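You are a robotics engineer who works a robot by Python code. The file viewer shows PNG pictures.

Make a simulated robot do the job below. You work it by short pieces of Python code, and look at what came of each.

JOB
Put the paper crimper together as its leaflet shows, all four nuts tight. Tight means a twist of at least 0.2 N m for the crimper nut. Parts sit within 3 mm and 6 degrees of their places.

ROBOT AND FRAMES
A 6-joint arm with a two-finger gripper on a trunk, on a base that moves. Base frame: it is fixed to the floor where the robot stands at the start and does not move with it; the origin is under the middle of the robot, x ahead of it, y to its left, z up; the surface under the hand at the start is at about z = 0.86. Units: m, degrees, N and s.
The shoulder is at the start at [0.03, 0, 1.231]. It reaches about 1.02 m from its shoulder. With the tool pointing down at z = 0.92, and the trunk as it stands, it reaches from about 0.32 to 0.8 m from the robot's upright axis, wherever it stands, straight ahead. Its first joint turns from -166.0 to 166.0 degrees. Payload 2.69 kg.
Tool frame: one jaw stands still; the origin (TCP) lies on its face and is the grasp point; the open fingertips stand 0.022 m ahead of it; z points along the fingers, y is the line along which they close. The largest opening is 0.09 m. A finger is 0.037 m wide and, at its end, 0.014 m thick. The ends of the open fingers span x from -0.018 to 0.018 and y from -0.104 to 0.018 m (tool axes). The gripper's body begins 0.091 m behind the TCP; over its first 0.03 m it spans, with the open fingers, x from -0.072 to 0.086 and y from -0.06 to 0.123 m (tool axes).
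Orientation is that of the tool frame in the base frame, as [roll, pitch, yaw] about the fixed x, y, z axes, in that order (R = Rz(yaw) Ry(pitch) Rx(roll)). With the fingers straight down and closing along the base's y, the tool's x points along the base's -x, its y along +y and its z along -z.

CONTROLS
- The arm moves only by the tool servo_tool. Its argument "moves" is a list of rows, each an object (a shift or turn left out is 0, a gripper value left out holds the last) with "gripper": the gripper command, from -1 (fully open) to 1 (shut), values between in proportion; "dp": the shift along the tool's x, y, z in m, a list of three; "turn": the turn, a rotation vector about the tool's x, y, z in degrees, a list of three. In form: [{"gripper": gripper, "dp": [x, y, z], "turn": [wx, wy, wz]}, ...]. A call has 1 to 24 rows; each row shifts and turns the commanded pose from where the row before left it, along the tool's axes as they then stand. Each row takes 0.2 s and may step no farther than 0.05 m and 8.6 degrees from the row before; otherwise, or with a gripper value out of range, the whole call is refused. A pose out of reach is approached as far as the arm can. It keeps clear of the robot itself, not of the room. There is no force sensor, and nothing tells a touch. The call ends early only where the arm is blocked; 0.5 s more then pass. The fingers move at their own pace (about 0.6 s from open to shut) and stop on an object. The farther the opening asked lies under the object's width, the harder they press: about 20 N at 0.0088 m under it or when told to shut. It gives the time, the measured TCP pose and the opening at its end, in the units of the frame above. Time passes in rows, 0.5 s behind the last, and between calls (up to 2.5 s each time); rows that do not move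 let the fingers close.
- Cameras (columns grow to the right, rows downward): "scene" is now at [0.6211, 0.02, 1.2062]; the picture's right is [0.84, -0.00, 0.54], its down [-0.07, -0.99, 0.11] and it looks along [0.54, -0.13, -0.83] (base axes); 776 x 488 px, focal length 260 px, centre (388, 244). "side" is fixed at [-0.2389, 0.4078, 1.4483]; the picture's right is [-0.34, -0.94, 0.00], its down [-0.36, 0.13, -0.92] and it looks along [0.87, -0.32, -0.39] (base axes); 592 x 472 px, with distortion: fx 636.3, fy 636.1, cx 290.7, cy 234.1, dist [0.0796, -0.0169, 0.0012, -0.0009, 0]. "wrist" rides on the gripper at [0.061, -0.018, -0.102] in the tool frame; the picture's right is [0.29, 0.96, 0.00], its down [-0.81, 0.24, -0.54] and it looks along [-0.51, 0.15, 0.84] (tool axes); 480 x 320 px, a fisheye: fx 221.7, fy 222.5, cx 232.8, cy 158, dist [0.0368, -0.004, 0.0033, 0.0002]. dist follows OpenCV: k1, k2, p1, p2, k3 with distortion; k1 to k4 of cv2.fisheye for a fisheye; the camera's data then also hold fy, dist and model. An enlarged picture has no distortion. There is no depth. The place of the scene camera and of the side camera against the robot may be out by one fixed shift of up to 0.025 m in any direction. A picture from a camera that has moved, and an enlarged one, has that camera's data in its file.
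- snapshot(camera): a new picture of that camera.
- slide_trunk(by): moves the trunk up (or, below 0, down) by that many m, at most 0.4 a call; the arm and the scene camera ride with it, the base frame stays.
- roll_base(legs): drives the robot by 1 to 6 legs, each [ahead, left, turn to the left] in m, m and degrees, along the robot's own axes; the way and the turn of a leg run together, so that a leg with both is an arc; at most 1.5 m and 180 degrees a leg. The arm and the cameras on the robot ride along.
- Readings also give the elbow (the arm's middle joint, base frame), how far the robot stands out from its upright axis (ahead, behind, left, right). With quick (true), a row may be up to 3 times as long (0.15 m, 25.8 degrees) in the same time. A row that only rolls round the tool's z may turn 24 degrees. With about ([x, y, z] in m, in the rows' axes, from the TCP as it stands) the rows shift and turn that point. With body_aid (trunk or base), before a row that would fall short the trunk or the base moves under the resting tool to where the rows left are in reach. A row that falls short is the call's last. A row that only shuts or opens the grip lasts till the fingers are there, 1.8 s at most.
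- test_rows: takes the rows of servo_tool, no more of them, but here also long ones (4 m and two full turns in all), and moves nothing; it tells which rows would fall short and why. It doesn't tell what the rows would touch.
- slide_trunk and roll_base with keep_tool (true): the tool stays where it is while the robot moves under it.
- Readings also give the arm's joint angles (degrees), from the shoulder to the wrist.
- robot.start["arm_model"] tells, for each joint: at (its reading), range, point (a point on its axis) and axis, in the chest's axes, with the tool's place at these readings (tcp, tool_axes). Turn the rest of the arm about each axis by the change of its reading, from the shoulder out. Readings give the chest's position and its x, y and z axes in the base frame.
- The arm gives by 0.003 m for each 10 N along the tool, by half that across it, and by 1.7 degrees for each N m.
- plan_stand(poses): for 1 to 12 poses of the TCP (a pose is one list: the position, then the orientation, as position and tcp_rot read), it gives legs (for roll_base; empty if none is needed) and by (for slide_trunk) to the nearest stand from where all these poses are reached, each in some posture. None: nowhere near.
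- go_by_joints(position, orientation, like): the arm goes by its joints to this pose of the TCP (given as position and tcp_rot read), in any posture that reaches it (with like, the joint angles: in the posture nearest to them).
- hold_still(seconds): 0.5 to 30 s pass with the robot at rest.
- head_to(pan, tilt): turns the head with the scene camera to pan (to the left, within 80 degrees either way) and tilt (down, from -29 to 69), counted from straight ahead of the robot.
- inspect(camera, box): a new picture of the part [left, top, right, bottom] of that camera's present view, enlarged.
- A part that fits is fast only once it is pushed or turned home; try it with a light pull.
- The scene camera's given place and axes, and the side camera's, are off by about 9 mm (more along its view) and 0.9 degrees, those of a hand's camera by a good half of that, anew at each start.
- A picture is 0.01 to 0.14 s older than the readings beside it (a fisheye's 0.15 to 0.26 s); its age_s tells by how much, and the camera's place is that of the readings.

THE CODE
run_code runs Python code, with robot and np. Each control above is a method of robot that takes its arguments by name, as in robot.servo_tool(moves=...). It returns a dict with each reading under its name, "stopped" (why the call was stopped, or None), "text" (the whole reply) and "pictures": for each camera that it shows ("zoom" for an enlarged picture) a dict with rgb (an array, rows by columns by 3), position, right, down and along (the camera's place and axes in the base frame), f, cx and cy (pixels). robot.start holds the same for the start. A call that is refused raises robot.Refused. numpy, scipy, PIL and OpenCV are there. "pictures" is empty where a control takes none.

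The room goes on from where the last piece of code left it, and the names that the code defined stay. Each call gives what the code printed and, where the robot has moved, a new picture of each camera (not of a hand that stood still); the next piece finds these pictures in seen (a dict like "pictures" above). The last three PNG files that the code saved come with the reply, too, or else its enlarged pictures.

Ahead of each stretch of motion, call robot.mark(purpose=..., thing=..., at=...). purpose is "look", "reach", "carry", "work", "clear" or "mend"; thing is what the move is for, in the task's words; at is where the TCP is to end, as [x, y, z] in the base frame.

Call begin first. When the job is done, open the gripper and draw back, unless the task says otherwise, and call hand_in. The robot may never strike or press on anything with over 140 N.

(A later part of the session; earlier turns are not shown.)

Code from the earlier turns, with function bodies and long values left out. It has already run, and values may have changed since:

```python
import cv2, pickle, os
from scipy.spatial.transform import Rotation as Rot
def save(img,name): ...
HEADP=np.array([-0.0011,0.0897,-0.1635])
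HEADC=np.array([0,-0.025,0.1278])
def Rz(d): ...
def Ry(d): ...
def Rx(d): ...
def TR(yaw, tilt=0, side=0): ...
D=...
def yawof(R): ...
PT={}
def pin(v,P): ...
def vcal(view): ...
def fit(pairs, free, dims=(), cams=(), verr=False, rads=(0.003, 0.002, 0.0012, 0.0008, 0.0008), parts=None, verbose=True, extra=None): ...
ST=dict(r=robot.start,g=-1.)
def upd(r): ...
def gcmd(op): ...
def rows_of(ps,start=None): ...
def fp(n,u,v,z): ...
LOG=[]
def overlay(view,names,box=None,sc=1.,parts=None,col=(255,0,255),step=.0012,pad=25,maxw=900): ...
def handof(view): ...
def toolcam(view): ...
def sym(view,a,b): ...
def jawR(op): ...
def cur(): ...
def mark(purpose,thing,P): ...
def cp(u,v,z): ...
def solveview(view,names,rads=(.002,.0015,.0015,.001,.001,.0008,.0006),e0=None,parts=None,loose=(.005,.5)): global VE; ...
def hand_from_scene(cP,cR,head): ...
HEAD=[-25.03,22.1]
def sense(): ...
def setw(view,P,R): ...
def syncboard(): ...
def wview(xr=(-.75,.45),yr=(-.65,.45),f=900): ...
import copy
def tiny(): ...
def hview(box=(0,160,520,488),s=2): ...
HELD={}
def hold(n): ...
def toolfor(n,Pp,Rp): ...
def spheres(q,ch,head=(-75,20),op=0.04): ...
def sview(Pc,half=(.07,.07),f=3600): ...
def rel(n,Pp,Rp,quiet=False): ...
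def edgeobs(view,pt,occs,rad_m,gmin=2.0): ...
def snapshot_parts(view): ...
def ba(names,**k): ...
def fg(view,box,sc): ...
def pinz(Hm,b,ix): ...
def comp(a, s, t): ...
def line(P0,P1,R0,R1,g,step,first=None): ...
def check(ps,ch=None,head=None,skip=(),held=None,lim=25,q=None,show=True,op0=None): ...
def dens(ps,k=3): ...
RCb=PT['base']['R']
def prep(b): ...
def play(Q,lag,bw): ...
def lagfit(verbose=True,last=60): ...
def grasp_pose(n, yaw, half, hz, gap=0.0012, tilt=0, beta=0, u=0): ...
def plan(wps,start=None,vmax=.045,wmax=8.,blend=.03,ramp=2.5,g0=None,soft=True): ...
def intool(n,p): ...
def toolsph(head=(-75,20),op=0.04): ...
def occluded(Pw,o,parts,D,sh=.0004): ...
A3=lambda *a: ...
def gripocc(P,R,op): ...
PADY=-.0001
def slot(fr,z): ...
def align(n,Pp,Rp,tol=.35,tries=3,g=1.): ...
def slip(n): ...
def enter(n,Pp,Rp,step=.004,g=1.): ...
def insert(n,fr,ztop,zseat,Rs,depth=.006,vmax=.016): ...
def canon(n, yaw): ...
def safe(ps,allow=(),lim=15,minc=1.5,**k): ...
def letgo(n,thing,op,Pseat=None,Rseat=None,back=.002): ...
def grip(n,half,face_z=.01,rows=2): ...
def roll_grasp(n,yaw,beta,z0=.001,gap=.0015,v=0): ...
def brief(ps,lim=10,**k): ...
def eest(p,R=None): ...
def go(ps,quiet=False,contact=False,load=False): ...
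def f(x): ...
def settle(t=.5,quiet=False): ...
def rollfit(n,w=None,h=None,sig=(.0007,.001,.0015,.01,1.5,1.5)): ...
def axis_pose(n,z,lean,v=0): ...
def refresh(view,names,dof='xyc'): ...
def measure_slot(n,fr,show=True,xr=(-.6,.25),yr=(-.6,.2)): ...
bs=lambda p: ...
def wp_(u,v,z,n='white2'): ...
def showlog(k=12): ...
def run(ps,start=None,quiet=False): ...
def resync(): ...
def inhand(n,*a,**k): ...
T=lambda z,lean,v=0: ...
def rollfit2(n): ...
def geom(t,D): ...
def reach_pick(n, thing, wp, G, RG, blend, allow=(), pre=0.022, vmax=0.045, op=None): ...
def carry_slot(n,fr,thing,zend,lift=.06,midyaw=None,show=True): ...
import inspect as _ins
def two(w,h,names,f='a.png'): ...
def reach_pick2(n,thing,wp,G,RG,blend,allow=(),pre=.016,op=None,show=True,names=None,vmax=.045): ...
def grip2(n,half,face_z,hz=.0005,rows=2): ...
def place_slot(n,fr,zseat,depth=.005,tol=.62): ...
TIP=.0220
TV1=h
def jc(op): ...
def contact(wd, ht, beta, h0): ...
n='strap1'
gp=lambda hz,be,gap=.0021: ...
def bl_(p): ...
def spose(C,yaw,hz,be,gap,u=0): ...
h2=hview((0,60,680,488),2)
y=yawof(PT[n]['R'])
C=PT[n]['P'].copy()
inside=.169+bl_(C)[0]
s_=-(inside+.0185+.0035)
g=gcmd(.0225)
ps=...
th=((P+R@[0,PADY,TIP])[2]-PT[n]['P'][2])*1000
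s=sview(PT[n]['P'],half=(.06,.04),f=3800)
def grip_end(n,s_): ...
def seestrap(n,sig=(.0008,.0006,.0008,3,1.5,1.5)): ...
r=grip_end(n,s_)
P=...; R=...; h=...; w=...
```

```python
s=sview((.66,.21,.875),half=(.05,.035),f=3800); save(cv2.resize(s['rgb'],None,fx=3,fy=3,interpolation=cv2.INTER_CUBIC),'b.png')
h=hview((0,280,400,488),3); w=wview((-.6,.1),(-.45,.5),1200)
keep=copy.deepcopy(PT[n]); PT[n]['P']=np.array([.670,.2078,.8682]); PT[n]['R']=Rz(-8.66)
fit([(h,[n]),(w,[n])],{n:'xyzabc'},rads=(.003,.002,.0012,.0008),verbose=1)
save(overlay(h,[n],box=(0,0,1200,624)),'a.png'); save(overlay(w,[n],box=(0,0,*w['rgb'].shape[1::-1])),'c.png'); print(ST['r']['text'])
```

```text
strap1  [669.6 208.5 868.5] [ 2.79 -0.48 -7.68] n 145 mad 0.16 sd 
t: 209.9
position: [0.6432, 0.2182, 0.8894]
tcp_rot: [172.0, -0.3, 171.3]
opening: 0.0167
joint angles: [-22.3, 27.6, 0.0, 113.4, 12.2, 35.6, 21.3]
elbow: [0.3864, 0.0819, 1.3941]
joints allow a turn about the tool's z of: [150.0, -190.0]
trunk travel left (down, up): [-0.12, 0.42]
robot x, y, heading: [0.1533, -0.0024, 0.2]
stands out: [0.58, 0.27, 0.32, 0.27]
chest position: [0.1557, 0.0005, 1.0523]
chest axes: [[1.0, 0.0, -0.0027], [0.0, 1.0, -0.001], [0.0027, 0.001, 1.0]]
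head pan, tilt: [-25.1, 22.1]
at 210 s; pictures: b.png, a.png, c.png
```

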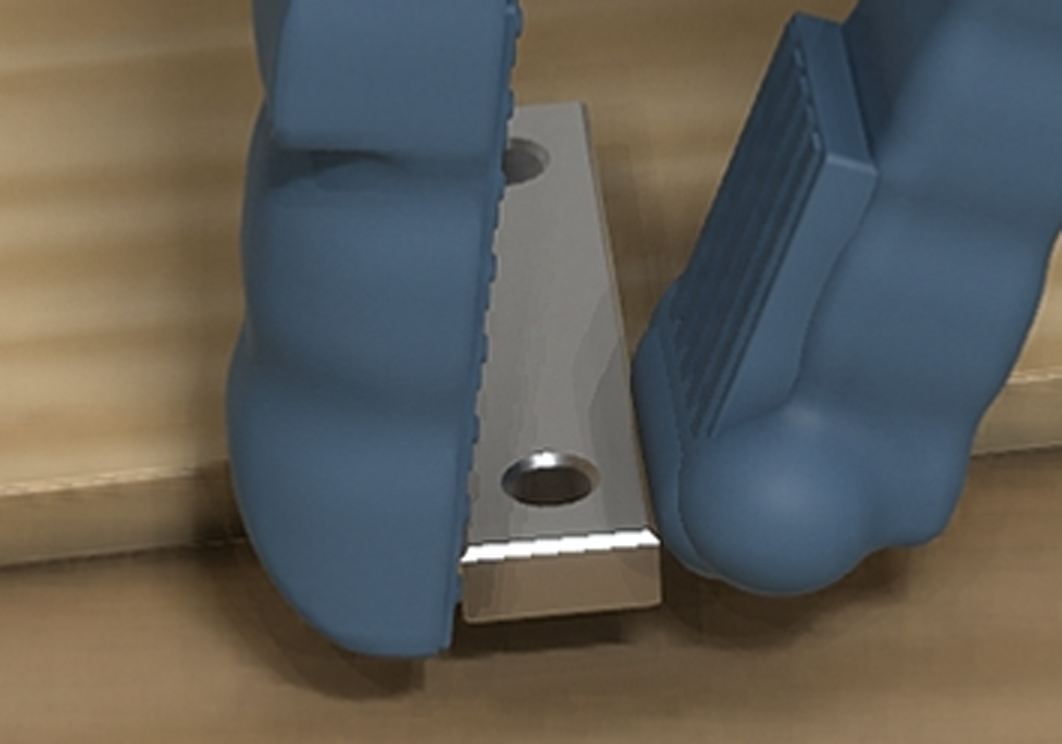

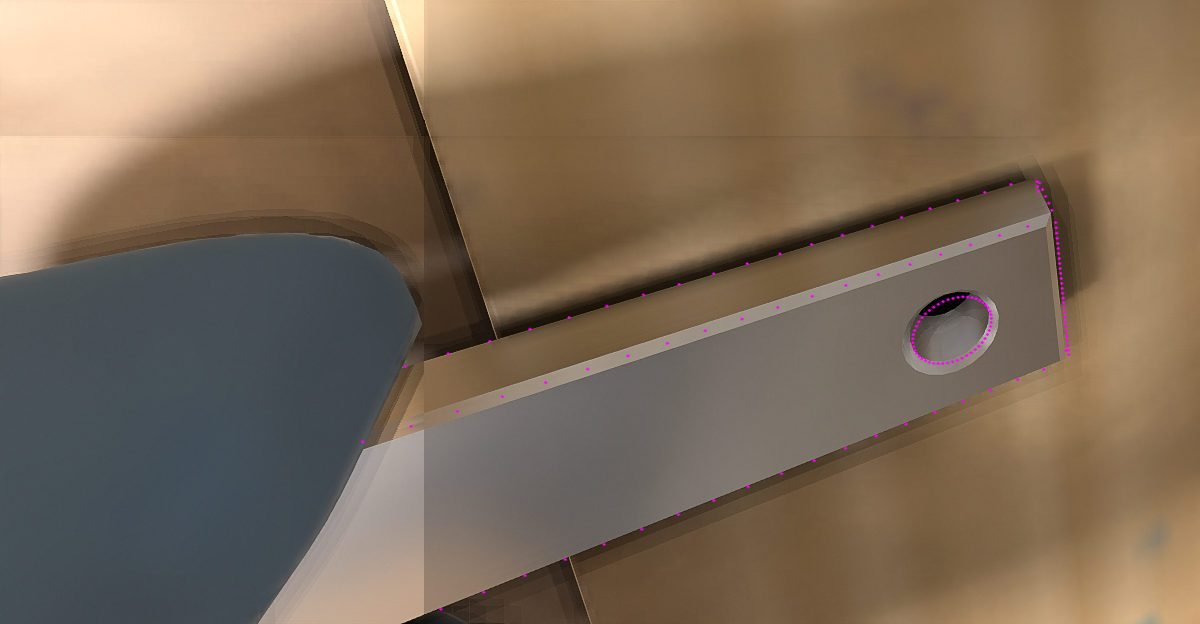

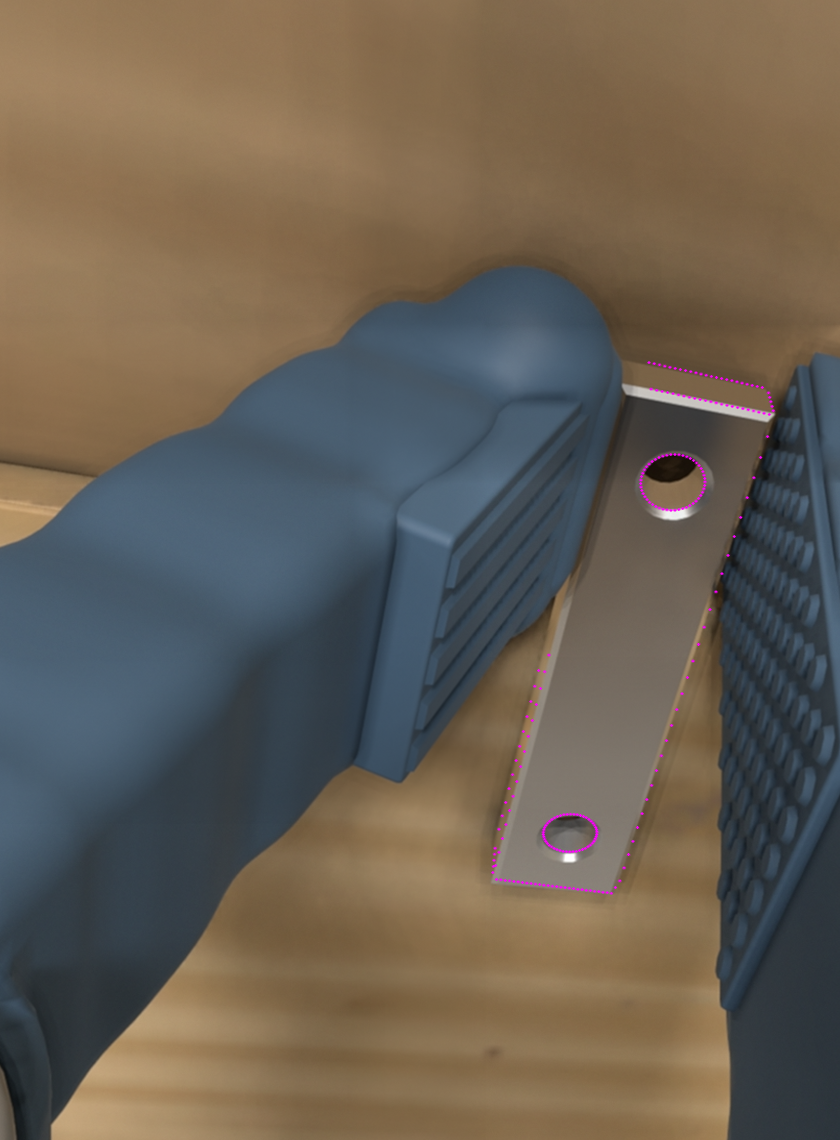

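```python
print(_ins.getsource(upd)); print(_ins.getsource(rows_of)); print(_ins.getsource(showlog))
r=upd(robot.hold_still(seconds=.5)); print(r['t'],r['opening']); sense()
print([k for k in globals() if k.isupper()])
```

```text
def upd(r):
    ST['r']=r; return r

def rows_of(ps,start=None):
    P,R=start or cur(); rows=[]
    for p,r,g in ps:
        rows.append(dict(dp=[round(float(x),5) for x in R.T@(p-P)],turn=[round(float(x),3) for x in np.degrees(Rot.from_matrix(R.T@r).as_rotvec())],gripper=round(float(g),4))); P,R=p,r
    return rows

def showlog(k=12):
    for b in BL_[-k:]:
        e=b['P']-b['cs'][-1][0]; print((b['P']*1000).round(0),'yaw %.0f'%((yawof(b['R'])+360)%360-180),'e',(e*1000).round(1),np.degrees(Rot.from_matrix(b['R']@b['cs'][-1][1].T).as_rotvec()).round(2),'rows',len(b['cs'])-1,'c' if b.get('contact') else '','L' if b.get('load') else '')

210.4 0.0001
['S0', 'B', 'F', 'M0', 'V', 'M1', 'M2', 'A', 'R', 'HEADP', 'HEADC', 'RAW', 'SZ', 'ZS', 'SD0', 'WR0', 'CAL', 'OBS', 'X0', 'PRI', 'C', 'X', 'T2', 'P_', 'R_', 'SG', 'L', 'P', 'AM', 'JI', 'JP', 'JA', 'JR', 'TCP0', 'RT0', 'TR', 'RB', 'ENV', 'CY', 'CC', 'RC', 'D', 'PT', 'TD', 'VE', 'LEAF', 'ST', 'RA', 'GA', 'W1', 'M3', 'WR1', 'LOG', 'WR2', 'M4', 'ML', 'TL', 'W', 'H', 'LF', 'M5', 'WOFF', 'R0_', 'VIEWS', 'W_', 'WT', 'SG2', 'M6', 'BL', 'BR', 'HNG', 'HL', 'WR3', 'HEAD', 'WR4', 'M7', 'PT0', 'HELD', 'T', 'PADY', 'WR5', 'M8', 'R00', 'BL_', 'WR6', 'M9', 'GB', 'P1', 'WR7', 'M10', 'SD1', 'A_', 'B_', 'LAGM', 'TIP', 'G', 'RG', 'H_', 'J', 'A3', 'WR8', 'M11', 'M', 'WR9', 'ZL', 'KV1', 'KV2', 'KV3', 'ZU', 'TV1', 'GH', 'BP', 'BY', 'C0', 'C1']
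at 210 s; pictures: scene, wrist, side
```

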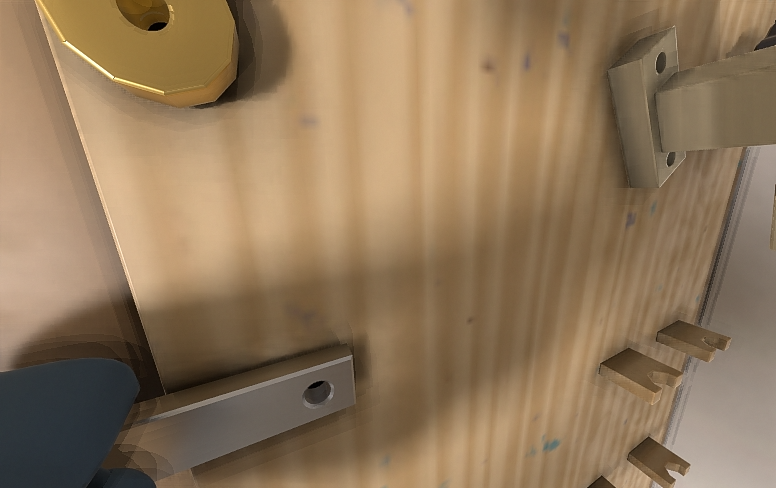

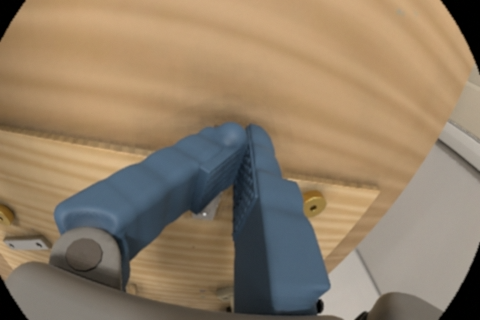

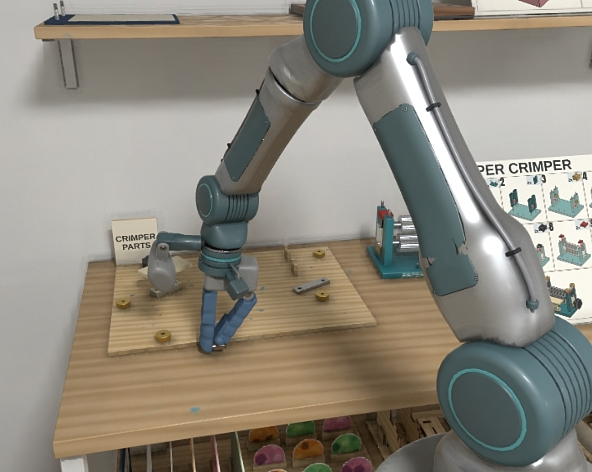

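```python
HELD.pop(n,None); PT[n]['P']=np.array([.6698,.208,.8682]); PT[n]['R']=Rz(-8.2)
h=hview((0,280,400,488),3); fit([(h,[n])],{n:'xyc'},rads=(.003,.002,.0012,.0008),verbose=1)
y=yawof(PT[n]['R']); C=PT[n]['P'].copy(); inside=.169+bl_(C)[0]; s_=-(inside+.0185+.003); print('inside',inside,'s',s_,y)
save(overlay(h,[n],box=(0,0,1200,624)),'a.png')
print(LOG[-3:] if len(str(LOG[-3:]))<1500 else type(LOG))
```

```text
strap1  [669.3 208.  868.2] [ 0.    0.   -8.79] n 56 mad 0.10 sd 
inside 0.0073712187212940095 s -0.028871218721294008 -8.793072324200315
<class 'list'>
at 210 s; pictures: a.png
```

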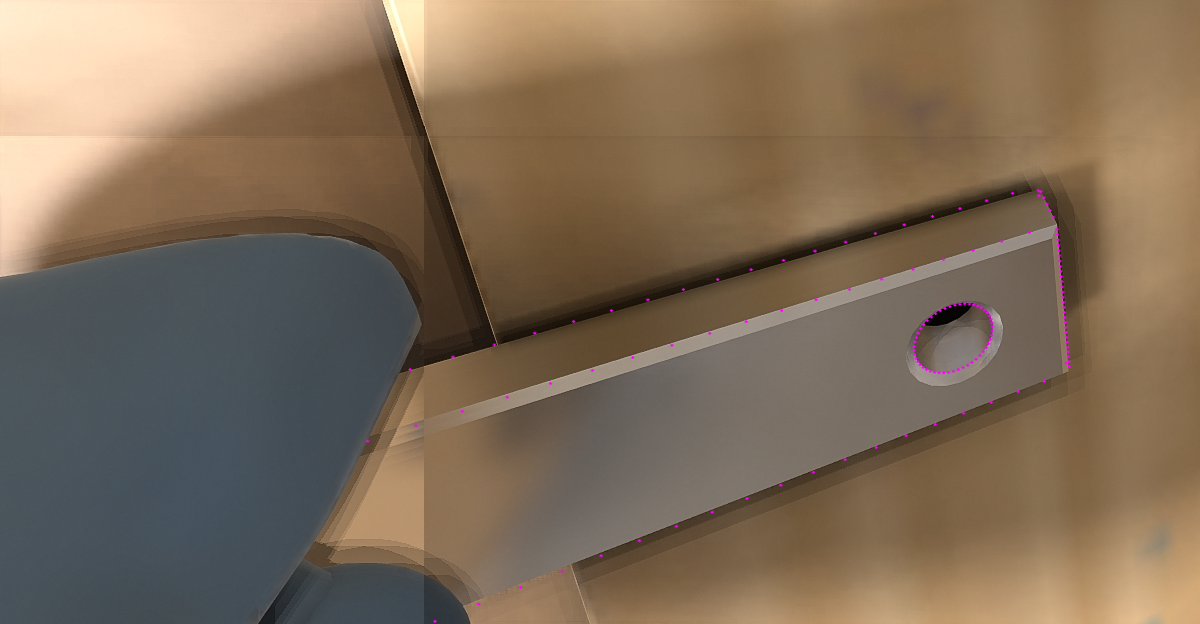

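```python
g=gcmd(.0235)
ps=[(*spose(C,y,.0055,8,.0024,s_),1.),(*spose(C,y,.0065,8,.0028,s_),g),(*spose(C,y,.0065,8,.0028,s_),g),(*spose(C,y,.001,8,.003,s_),g),(*spose(C,y,-.0045,8,.0032,s_),g),(*spose(C,y,-.0066,8,.0026,s_),g)]
mark('mend','first steel strap',ps[-1][0]); r=go(ps)
P,R=cur(); th=((P+R@[0,PADY,TIP])[2]-C[2])*1000; print('tip height',th,'top edge',intool(n,(s_,D['sW'],D['sH']-.001)))
if r['opening']>.021:
    d=intool(n,(s_,D['sW'],D['sH']-.001)); ydir=R[:,1]*[1,1,0]; ydir/=np.linalg.norm(ydir); Pg=P+ydir*(d[1]/1000-PADY+.0004)
    mark('reach','first steel strap',Pg); r=go([(Pg,R,ST['g']),(Pg,R,1.),(Pg,R,1.)],contact=True)
    for i in range(3):
        o=r['opening']; r=upd(robot.hold_still(seconds=.5)); print(r['t'],r['opening'])
        if abs(r['opening']-o)<.00015 and o<.0172: break
    sense(); hold(n); w,h=seestrap(n,sig=(.001,.001,.001,4,2,2))
    s=sview((.66,.21,.872),half=(.05,.035),f=3800); save(cv2.resize(s['rgb'],None,fx=3,fy=3,interpolation=cv2.INTER_CUBIC),'b.png'); save(overlay(h,[n],box=(0,0,1200,564)),'a.png')
```

```text
t 212.1 pos [0.6418 0.2207 0.8838] err uvz [-0.2 -0.4  0.4] deg [-0.09 -0.1   0.03] open 0.0228 q [-22, 28, 0, 114, 12, 34, 22] chest z 1.0523
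tip height -6.17755742676529 top edge [-0.2448 -0.6289  9.6706]
t 213.2 pos [0.6421 0.2208 0.8838] err uvz [ 0.2  0.3 -0. ] deg [-0.05  0.13 -0.  ] open 0.0173 q [-22, 28, 0, 114, 12, 35, 22] chest z 1.0523
213.7 0.0173
214.2 0.0173
214.7 0.0173
strap1  [669.6 208.7 868.1] [ 0.56  0.09 -8.86] n 145 mad 0.12 sd [ 0.13  0.13  0.19 18.15  5.98  4.66]
moved in hand mm [-0.18  0.66  0.16] deg [-0.56  0.08  0.08]
[-29.0494  -9.9014  14.4488] [ 0.5586  0.0905 -8.8576]
at 215 s; pictures: scene, wrist, side, b.png, a.png
```

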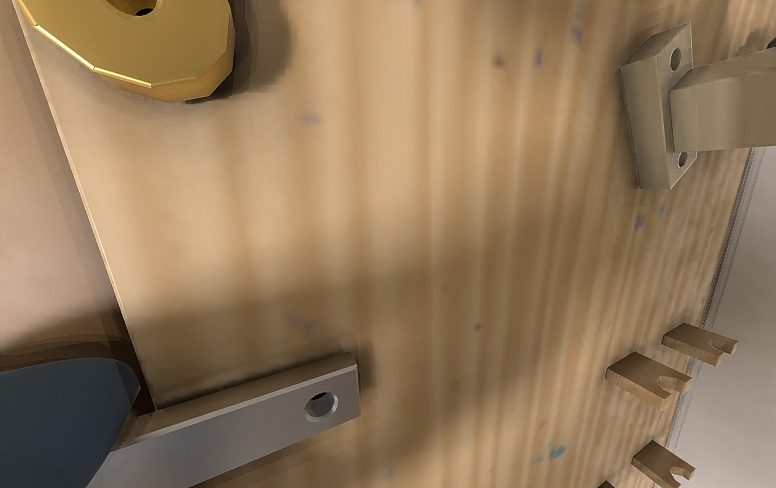

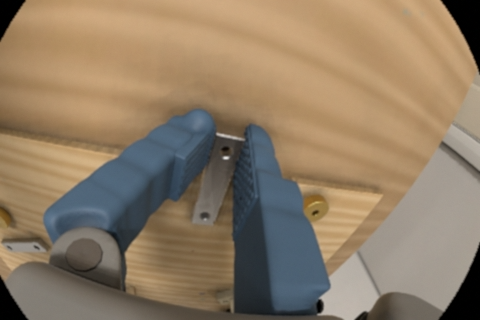

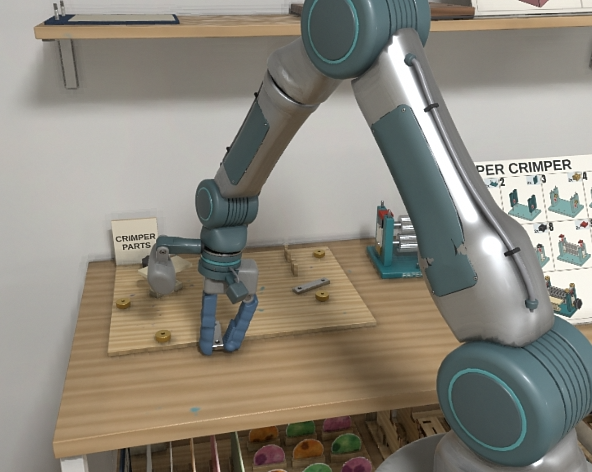

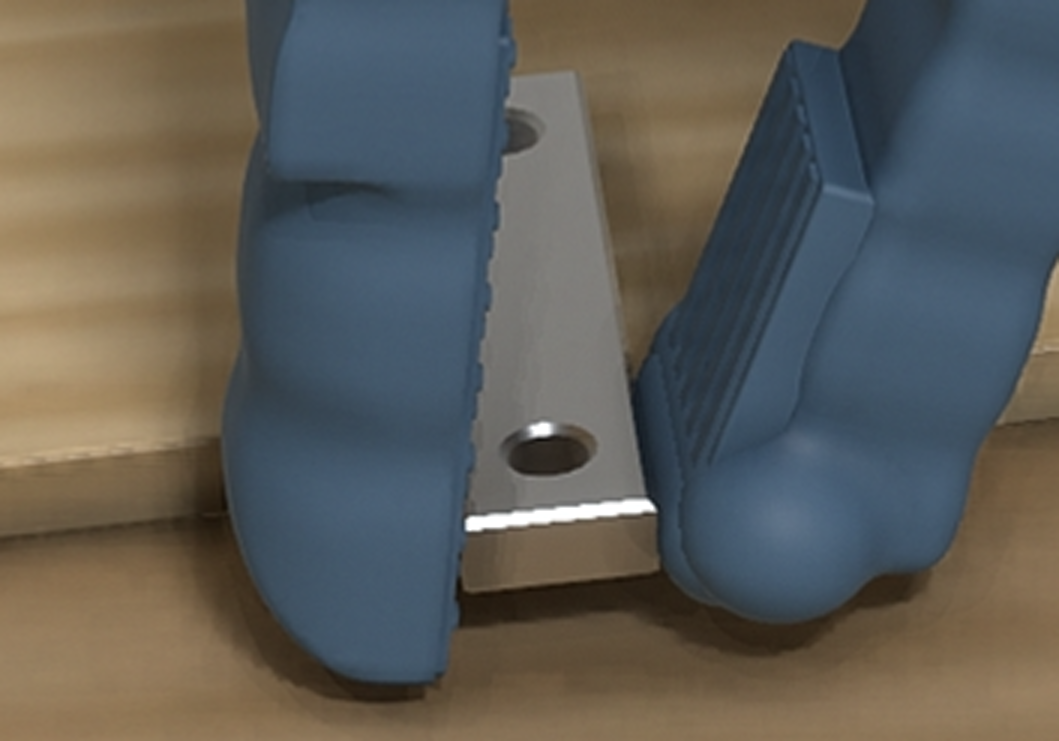

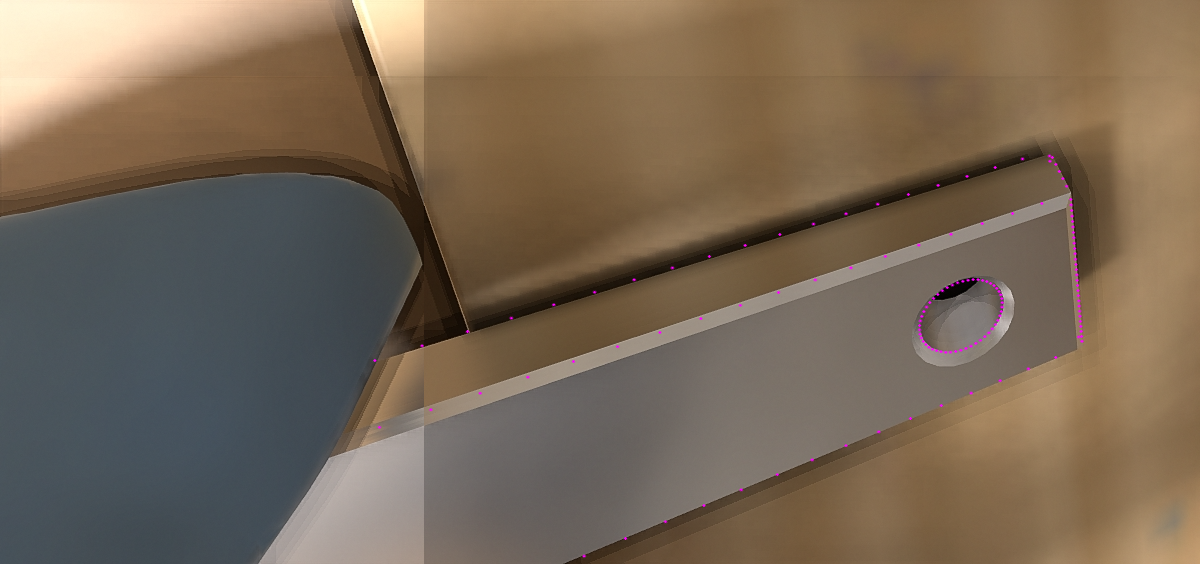

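```python
P,R=cur(); mark('carry','first steel strap',toolfor(n,slot('frB',.111),PT['frB']['R'])[0]); go([(P+[0,0,.004],R,1.)])
h=hview((0,300,400,488),3); save(overlay(h,[n],box=(0,0,1200,564)),'a.png')
s=sview((.66,.21,.872),half=(.05,.035),f=3800); save(cv2.resize(s['rgb'],None,fx=3,fy=3,interpolation=cv2.INTER_CUBIC),'b.png')
```

```text
t 215.3 pos [0.6416 0.2208 0.8875] err uvz [-0.5 -0.1 -0.3] deg [ 0.   -0.03 -0.01] open 0.0173 q [-22, 28, 0, 114, 12, 35, 22] chest z 1.0523
at 215 s; pictures: scene, wrist, side, a.png, b.png
```

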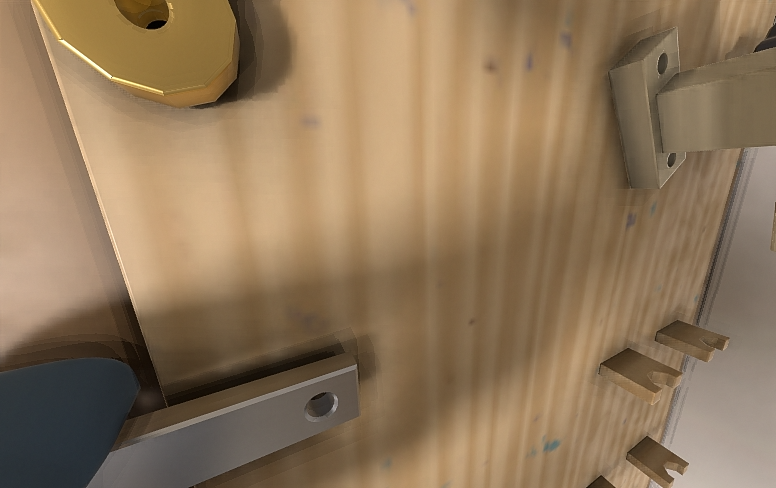

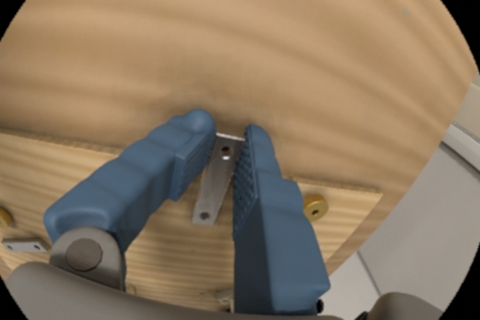

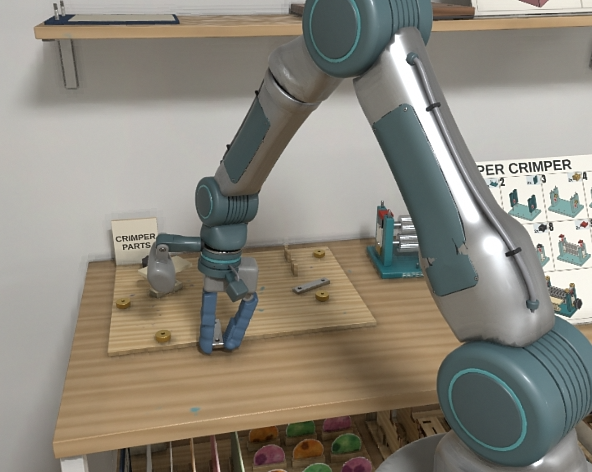

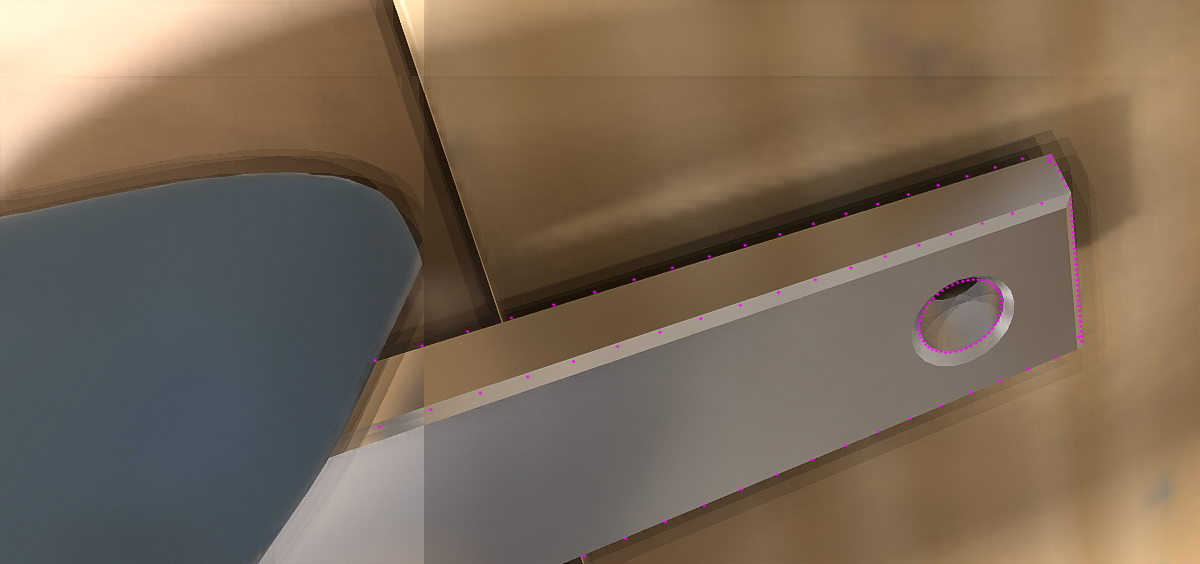

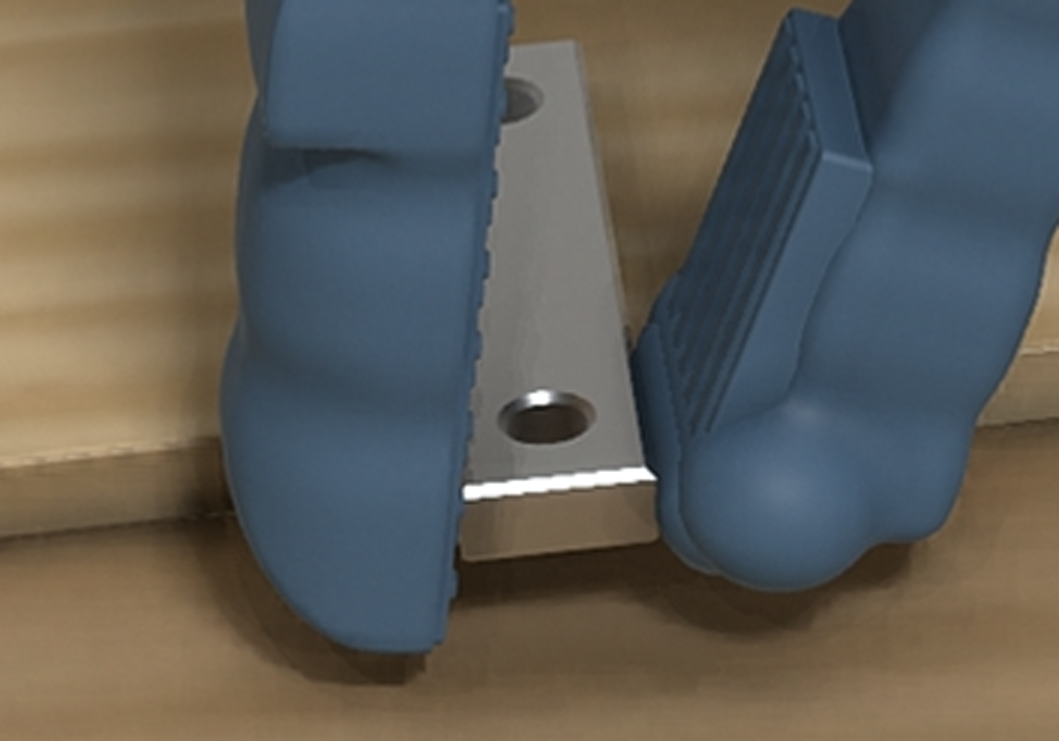

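```python
def posts(sg,z): return fp('base',0,sg*D['sv'],z)
print(PT['base'],geom('base',D)[2])
P,R=cur(); Rs=PT['base']['R'].copy(); zb=bs(PT['base']['P'])[2]; print(zb)
Pf,Rf=toolfor(n,cp(0,-D['sv'],.1206+.0045),Rs); Ph,Rh=toolfor(n,cp(-.01,D['sv'],.135),Rs@Ry(-3))
wp=[(P+[0,0,.05],R),(Ph+RCb@[-.02,.10,0],Rh),(Ph+RCb@[0,-.045,0],Rh),(Pf+RCb@[0,.012,.009],Rf),(Pf,Rf)]
ps=plan(wp,vmax=.04,blend=[.03,.04,.02,.008])
print(safe(ps,allow=('board',),held=n,lim=16,minc=3))
```

```text
{'t': 'base', 'P': array([ 0.8251, -0.2754,  0.8747]), 'R': array([[ 0.9743,  0.2253,  0.    ],
       [-0.2253,  0.9743,  0.    ],
       [ 0.    ,  0.    ,  1.    ]])} [(array([-0.029, -0.08 ,  0.   ]), array([-0.029 , -0.08  ,  0.1196]), 0.002930230723226931), (array([-0.029,  0.08 ,  0.   ]), array([-0.029 ,  0.08  ,  0.1196]), 0.002930230723226931), (array([-0.055, -0.022,  0.   ]), array([-0.055 , -0.022 ,  0.0108]), 0.002930230723226931), (array([ 0.029, -0.08 ,  0.   ]), array([ 0.029 , -0.08  ,  0.1196]), 0.002930230723226931), (array([0.029, 0.08 , 0.   ]), array([0.029 , 0.08  , 0.1196]), 0.002930230723226931), (array([-0.055,  0.022,  0.   ]), array([-0.055 ,  0.022 ,  0.0108]), 0.002930230723226931)]
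0.0
rows 40 ik err 0.0000 q end [ 32.  47.  56.   7.  79. -21.] max dq [2. 2. 3. 0. 2. 2.] {'base:mov': (6.7, 37), 'base/held': (8.0, 38), 'base:fix': (8.4, 39), 'board:fix': (9.2, 0), 'leaflet:cam': (11, 28), 'board:mov': (12, 0), 'board/held': (12, 0), 'red2:fix': (15, 39)}
True
at 215 s; pictures: none, as the robot has not moved
```

```python
Ph,Rh=toolfor(n,cp(0,D['sv'],.135),Rs@Ry(-1.5))
wp=[(P+[0,0,.05],R),(Ph+RCb@[-.02,.10,0],Rh),(Ph+RCb@[0,-.045,0],Rh),(Pf+RCb@[0,.012,.009],Rf),(Pf,Rf)]
ps=plan(wp,vmax=.04,blend=[.03,.04,.02,.008])
if safe(ps,allow=('board',),held=n,lim=20,minc=3):
    go(ps); w,h=seestrap(n,sig=(.0005,.0004,.0005,1.5,1,.7)); rel(n,cp(0,-D['sv'],.1206),Rs)
    h=hview((60,244,448,488),3); w=wview((-.6,.1),(-.55,.5),1200)
    save(overlay(h,[n,'base','frB'],box=(0,0,1164,732)),'a.png'); save(overlay(w,[n,'base','frB'],box=(0,0,*w['rgb'].shape[1::-1]),sc=.7),'b.png')
```

```text
rows 40 ik err 0.0000 q end [ 32.  47.  56.   7.  79. -21.] max dq [2. 1. 3. 0. 2. 2.] {'base:mov': (6.7, 37), 'base/held': (8.0, 38), 'base:fix': (8.4, 39), 'board:fix': (9.3, 0), 'board:mov': (12, 0), 'board/held': (12, 0), 'red2:fix': (15, 39), 'frB:fix': (16, 39), 'leaflet:cam': (17, 39), 'red2:mov': (17, 39), 'frB:mov': (17, 39)}
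t 220.4 pos [ 0.7807 -0.3398  1.0154] err uvz [ 0.3 -0.7  0. ] deg [ 0.08 -0.04  0.13] open 0.0173 q [32, 46, 0, 58, 7, 78, -21] chest z 1.0514
strap1  [ 807.4 -353.9  999.8] [ -0.09   0.02 -12.96] n 144 mad 0.07 sd [ 0.12  0.11  0.17 14.82  5.97  3.87]
moved in hand mm [-0.04  0.06  0.04] deg [0.18 0.03 0.07]
[-29.0883  -9.8428  14.4937] [ -0.0931   0.0215 -12.96  ]
strap1 off target (u,v,z) mm [ 0.4  -0.55  4.49] deg [-0.09  0.02  0.06]
at 220 s; pictures: scene, wrist, side, a.png, b.png
```

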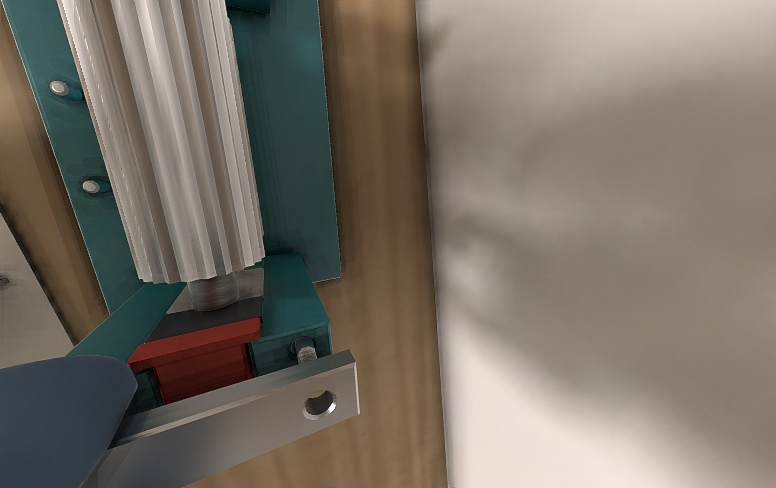

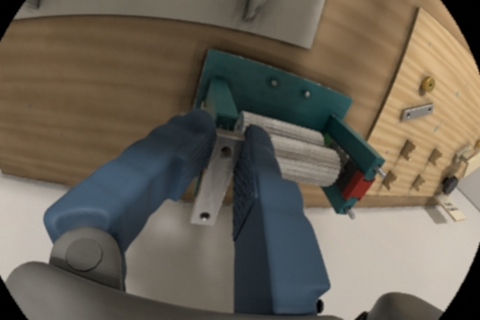

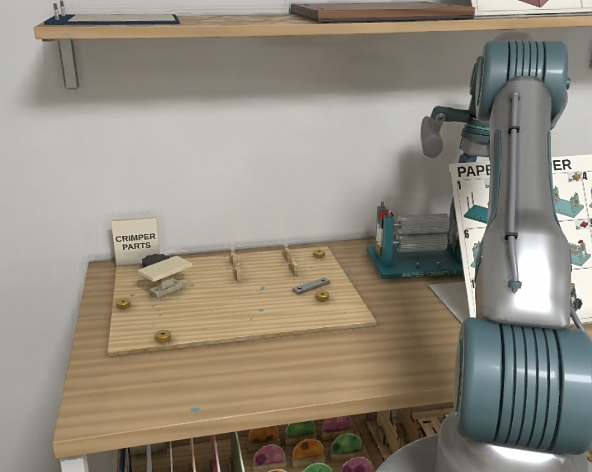

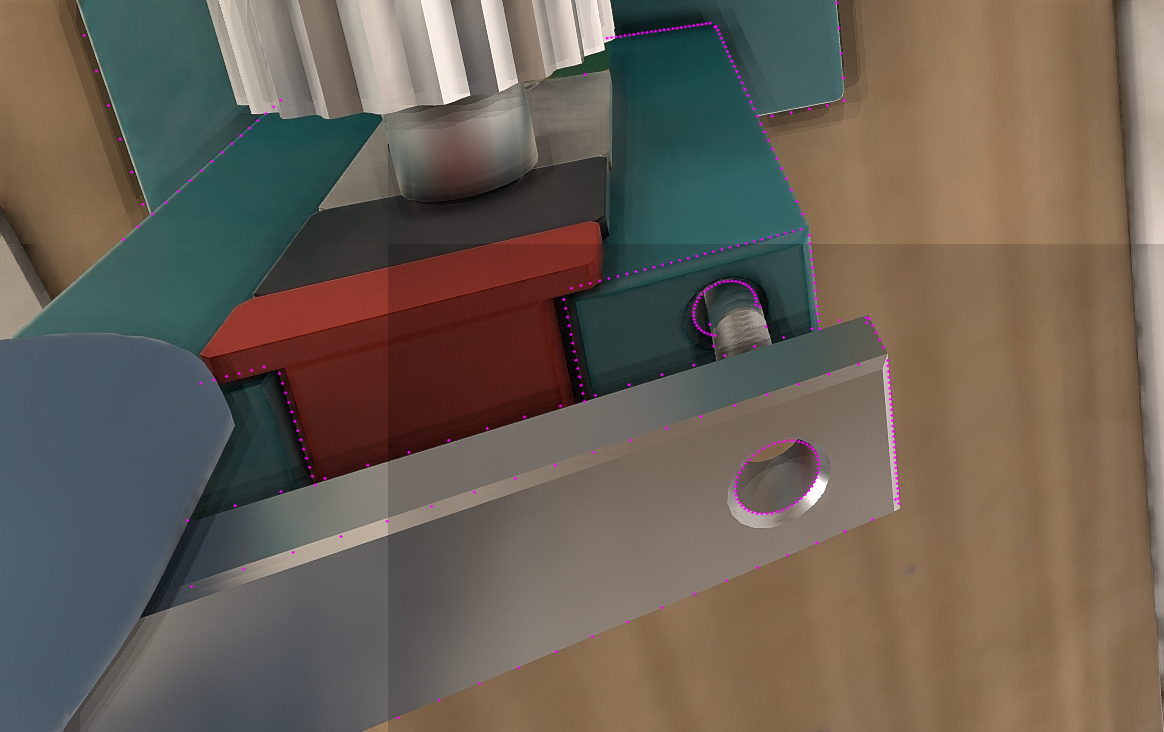

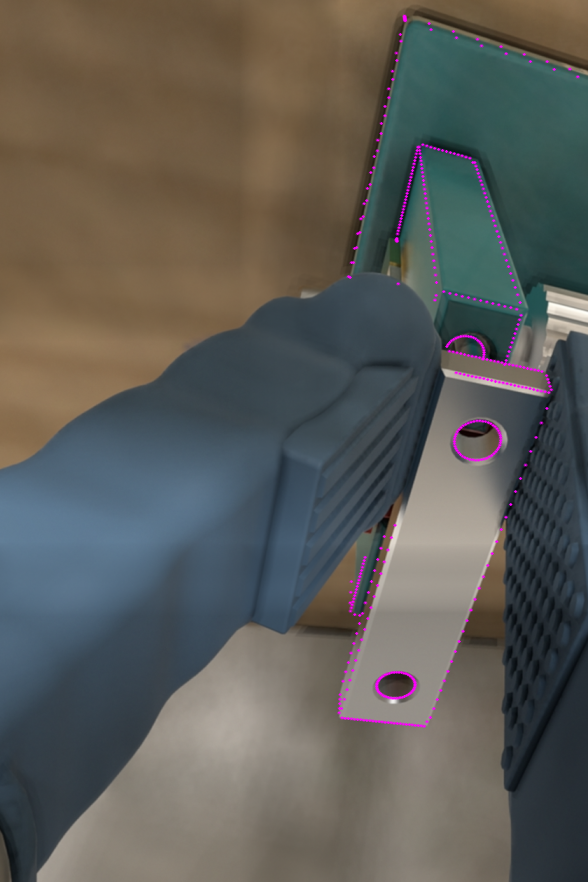

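```python
v=vcal(h); print(pin(v,np.array([cp(.029,-D['sv'],z) for z in(.102,.104,.108,.112,.12)])).round(0))
def lower_strap(n,sg):
    T=lambda z: cp(0,sg*D['sv'],z)
    Pf,Rf=toolfor(n,T(.1222),Rs); go([(Pf,Rf,1.)],quiet=True); d,a=rel(n,T(.1222),Rs)
    if np.abs(d[:2]).max()>.9: return False
    enter(n,T(.1170),Rs,step=.003); o=HELD[n]; seestrap(n,sig=(.0006,.0005,.002,2,3,1)); d,a=rel(n,T(.1170),Rs)
    if d[2]>1.2 or abs(a[1])>1.5: print('NOT ON'); return False
    enter(n,T(.1128),Rs,step=.003); seestrap(n,sig=(.0006,.0005,.002,2,3,1)); d,a=rel(n,T(.1128),Rs); return True
Pf,Rf=toolfor(n,cp(0,-D['sv'],.1128),Rs); check([(Pf,Rf,1.)],held=n,lim=8); check([(Pf+Rf@[0,.001,0],Rf,gcmd(.023))],lim=8,skip=(n,))
print(lower_strap(n,-1))
h=hview((60,244,448,488),3); w=wview((-.6,.1),(-.55,.5),1200)
save(overlay(h,[n,'base','frB'],box=(0,0,1164,732)),'a.png'); save(overlay(w,[n,'base','frB'],box=(0,0,*w['rgb'].shape[1::-1]),sc=.7),'b.png')
```

```text
[[729. 292.]
 [731. 301.]
 [736. 320.]
 [741. 340.]
 [752. 387.]]
rows 1 ik err 0.0000 q end [ 32.  47.  59.   7.  77. -21.] max dq  {'base/held': (0.8, 0), 'base:mov': (3.3, 0), 'red2:fix': (3.5, 0), 'red2:mov': (4.8, 0), 'frB:fix': (5.8, 0), 'frB:mov': (5.9, 0), 'base:fix': (6.0, 0)}
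rows 1 ik err 0.0000 q end [ 32.  47.  59.   7.  77. -21.] max dq  {'red2:fix': (4.1, 0), 'red2:mov': (5.3, 0), 'frB:fix': (6.6, 0), 'base:fix': (7.0, 0), 'frB:mov': (7.4, 0), 'base:mov': (7.9, 0)}
strap1 off target (u,v,z) mm [ 0.76 -0.1  -0.72] deg [-0.06  0.07  0.06]
t 221.7 pos [ 0.7797 -0.3394  1.0074] err uvz [-0.7 -0.4  0.1] deg [-0.07  0.04  0.04] open 0.0173 q [32, 46, 0, 59, 7, 77, -21] chest z 1.0514
strap1  [ 806.4 -353.6  991.8] [ -0.03  -0.   -13.  ] n 144 mad 0.07 sd [ 0.13  0.11  0.18 16.04  6.4   3.98]
moved in hand mm [ 0.    0.02 -0.  ] deg [-0.04 -0.02  0.02]
[-29.085   -9.8203  14.4928] [ -0.0344  -0.0027 -13.0028]
strap1 off target (u,v,z) mm [-0.67 -0.43  0.08] deg [-0.03 -0.    0.02]
t 222.6 pos [ 0.7805 -0.3396  1.0028] err uvz [ 0.2 -0.4 -0.3] deg [0.   0.03 0.05] open 0.0173 q [32, 46, 0, 59, 7, 77, -21] chest z 1.0514
strap1  [ 807.2 -353.7  987.2] [  0.06   0.05 -12.96] n 142 mad 0.07 sd [ 0.13  0.11  0.19 16.16  6.42  4.06]
moved in hand mm [ 0.    0.01 -0.01] deg [-0.06  0.02 -0.01]
[-29.0838  -9.81    14.4795] [  0.0556   0.0476 -12.9602]
strap1 off target (u,v,z) mm [ 0.16 -0.41 -0.33] deg [0.06 0.05 0.06]
True
at 223 s; pictures: scene, wrist, side, a.png, b.png
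```

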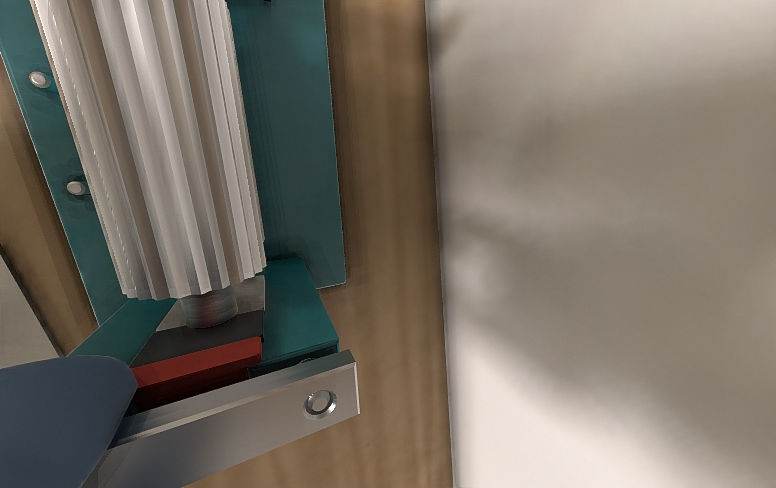

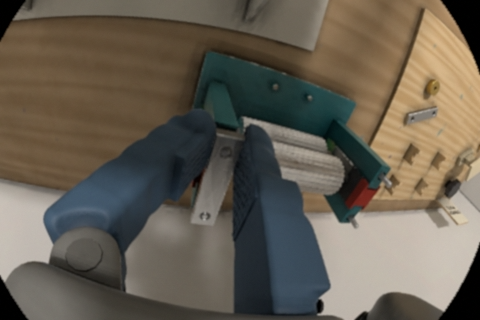

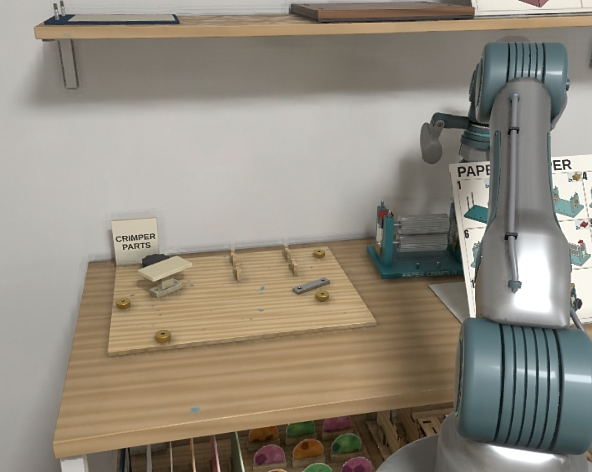

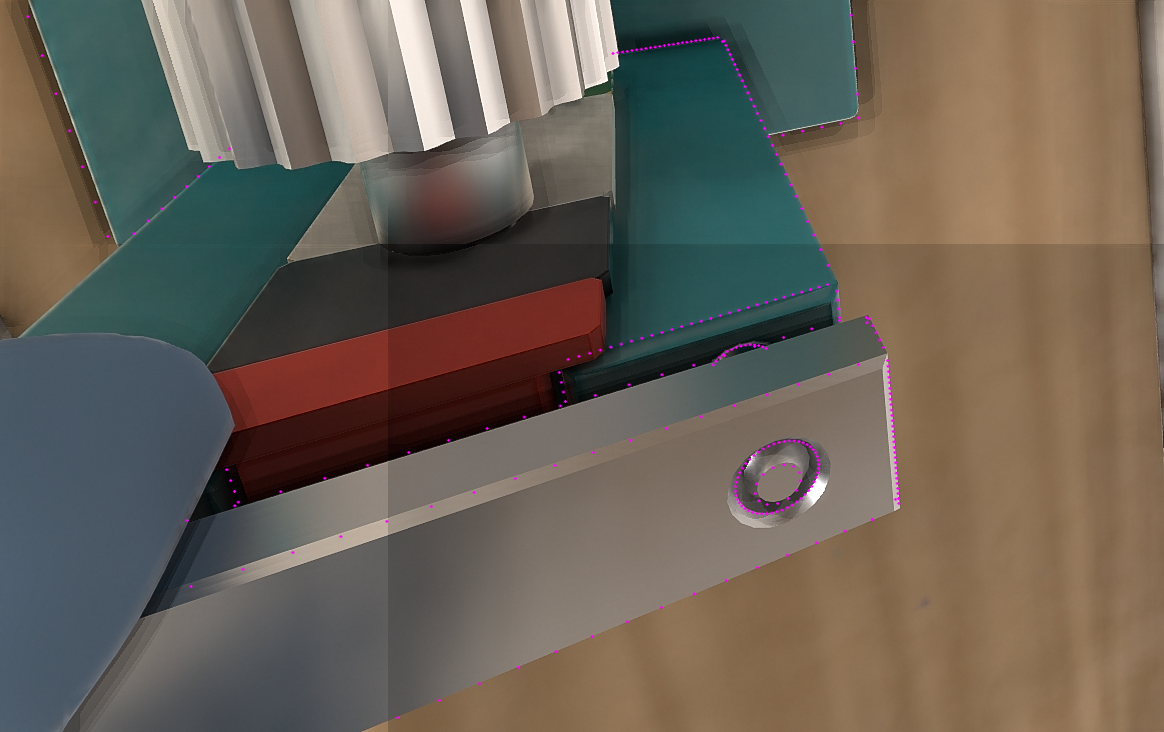

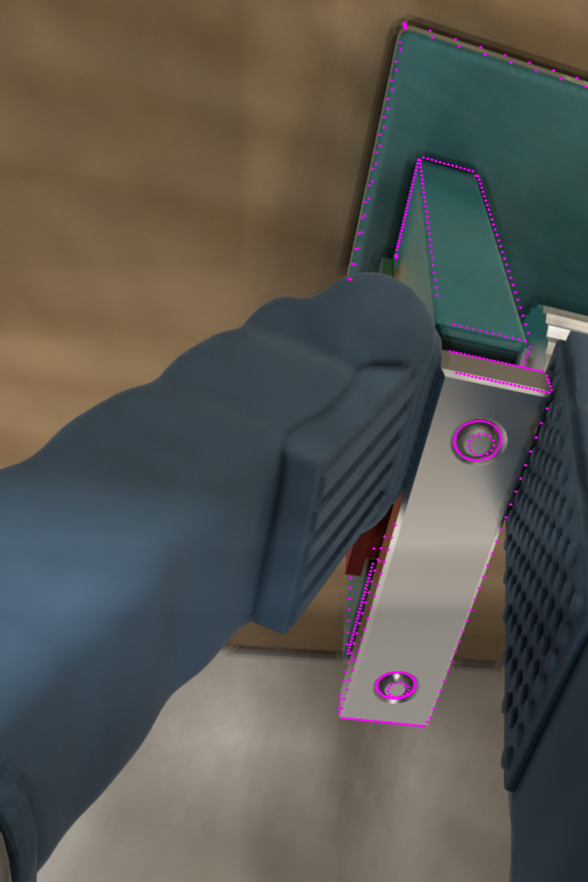

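```python
def release_strap(n,thing,sg):
    P,R=cur(); P1=P+[0,0,-.002]; P2=P1+R@[0,.001,0]; g=gcmd(.024); HELD.pop(n,None); mark('clear',thing,P2)
    r=go([(P1,R,1.),(P1,R,g),(P2,R,g)],contact=True)
    PT[n]['P']=cp(0,sg*D['sv'],.1045); PT[n]['R']=Rs.copy()
    h=hview((60,244,448,488),3); w=wview((-.6,.1),(-.55,.5),1200); fit([(h,[n]),(w,[n])],{n:'xyzabc'},rads=(.002,.0012,.0008,.0006),verbose=1); print(bs(PT[n]['P']))
    save(overlay(h,[n,'base'],box=(0,0,1164,732)),'a.png')
release_strap(n,'first steel strap',-1)
```

```text
t 223.8 pos [ 0.7801 -0.3392  1.0012] err uvz [-0.6 -0.7  0.3] deg [ 0.03 -0.04 -0.  ] open 0.0243 q [32, 46, 0, 59, 7, 77, -21] chest z 1.0514
strap1  [ 807.1 -353.2  980.5] [  0.68  -0.29 -12.49] n 148 mad 0.08 sd 
[ -0.04 -79.82 105.82]
at 224 s; pictures: scene, wrist, side, a.png
```

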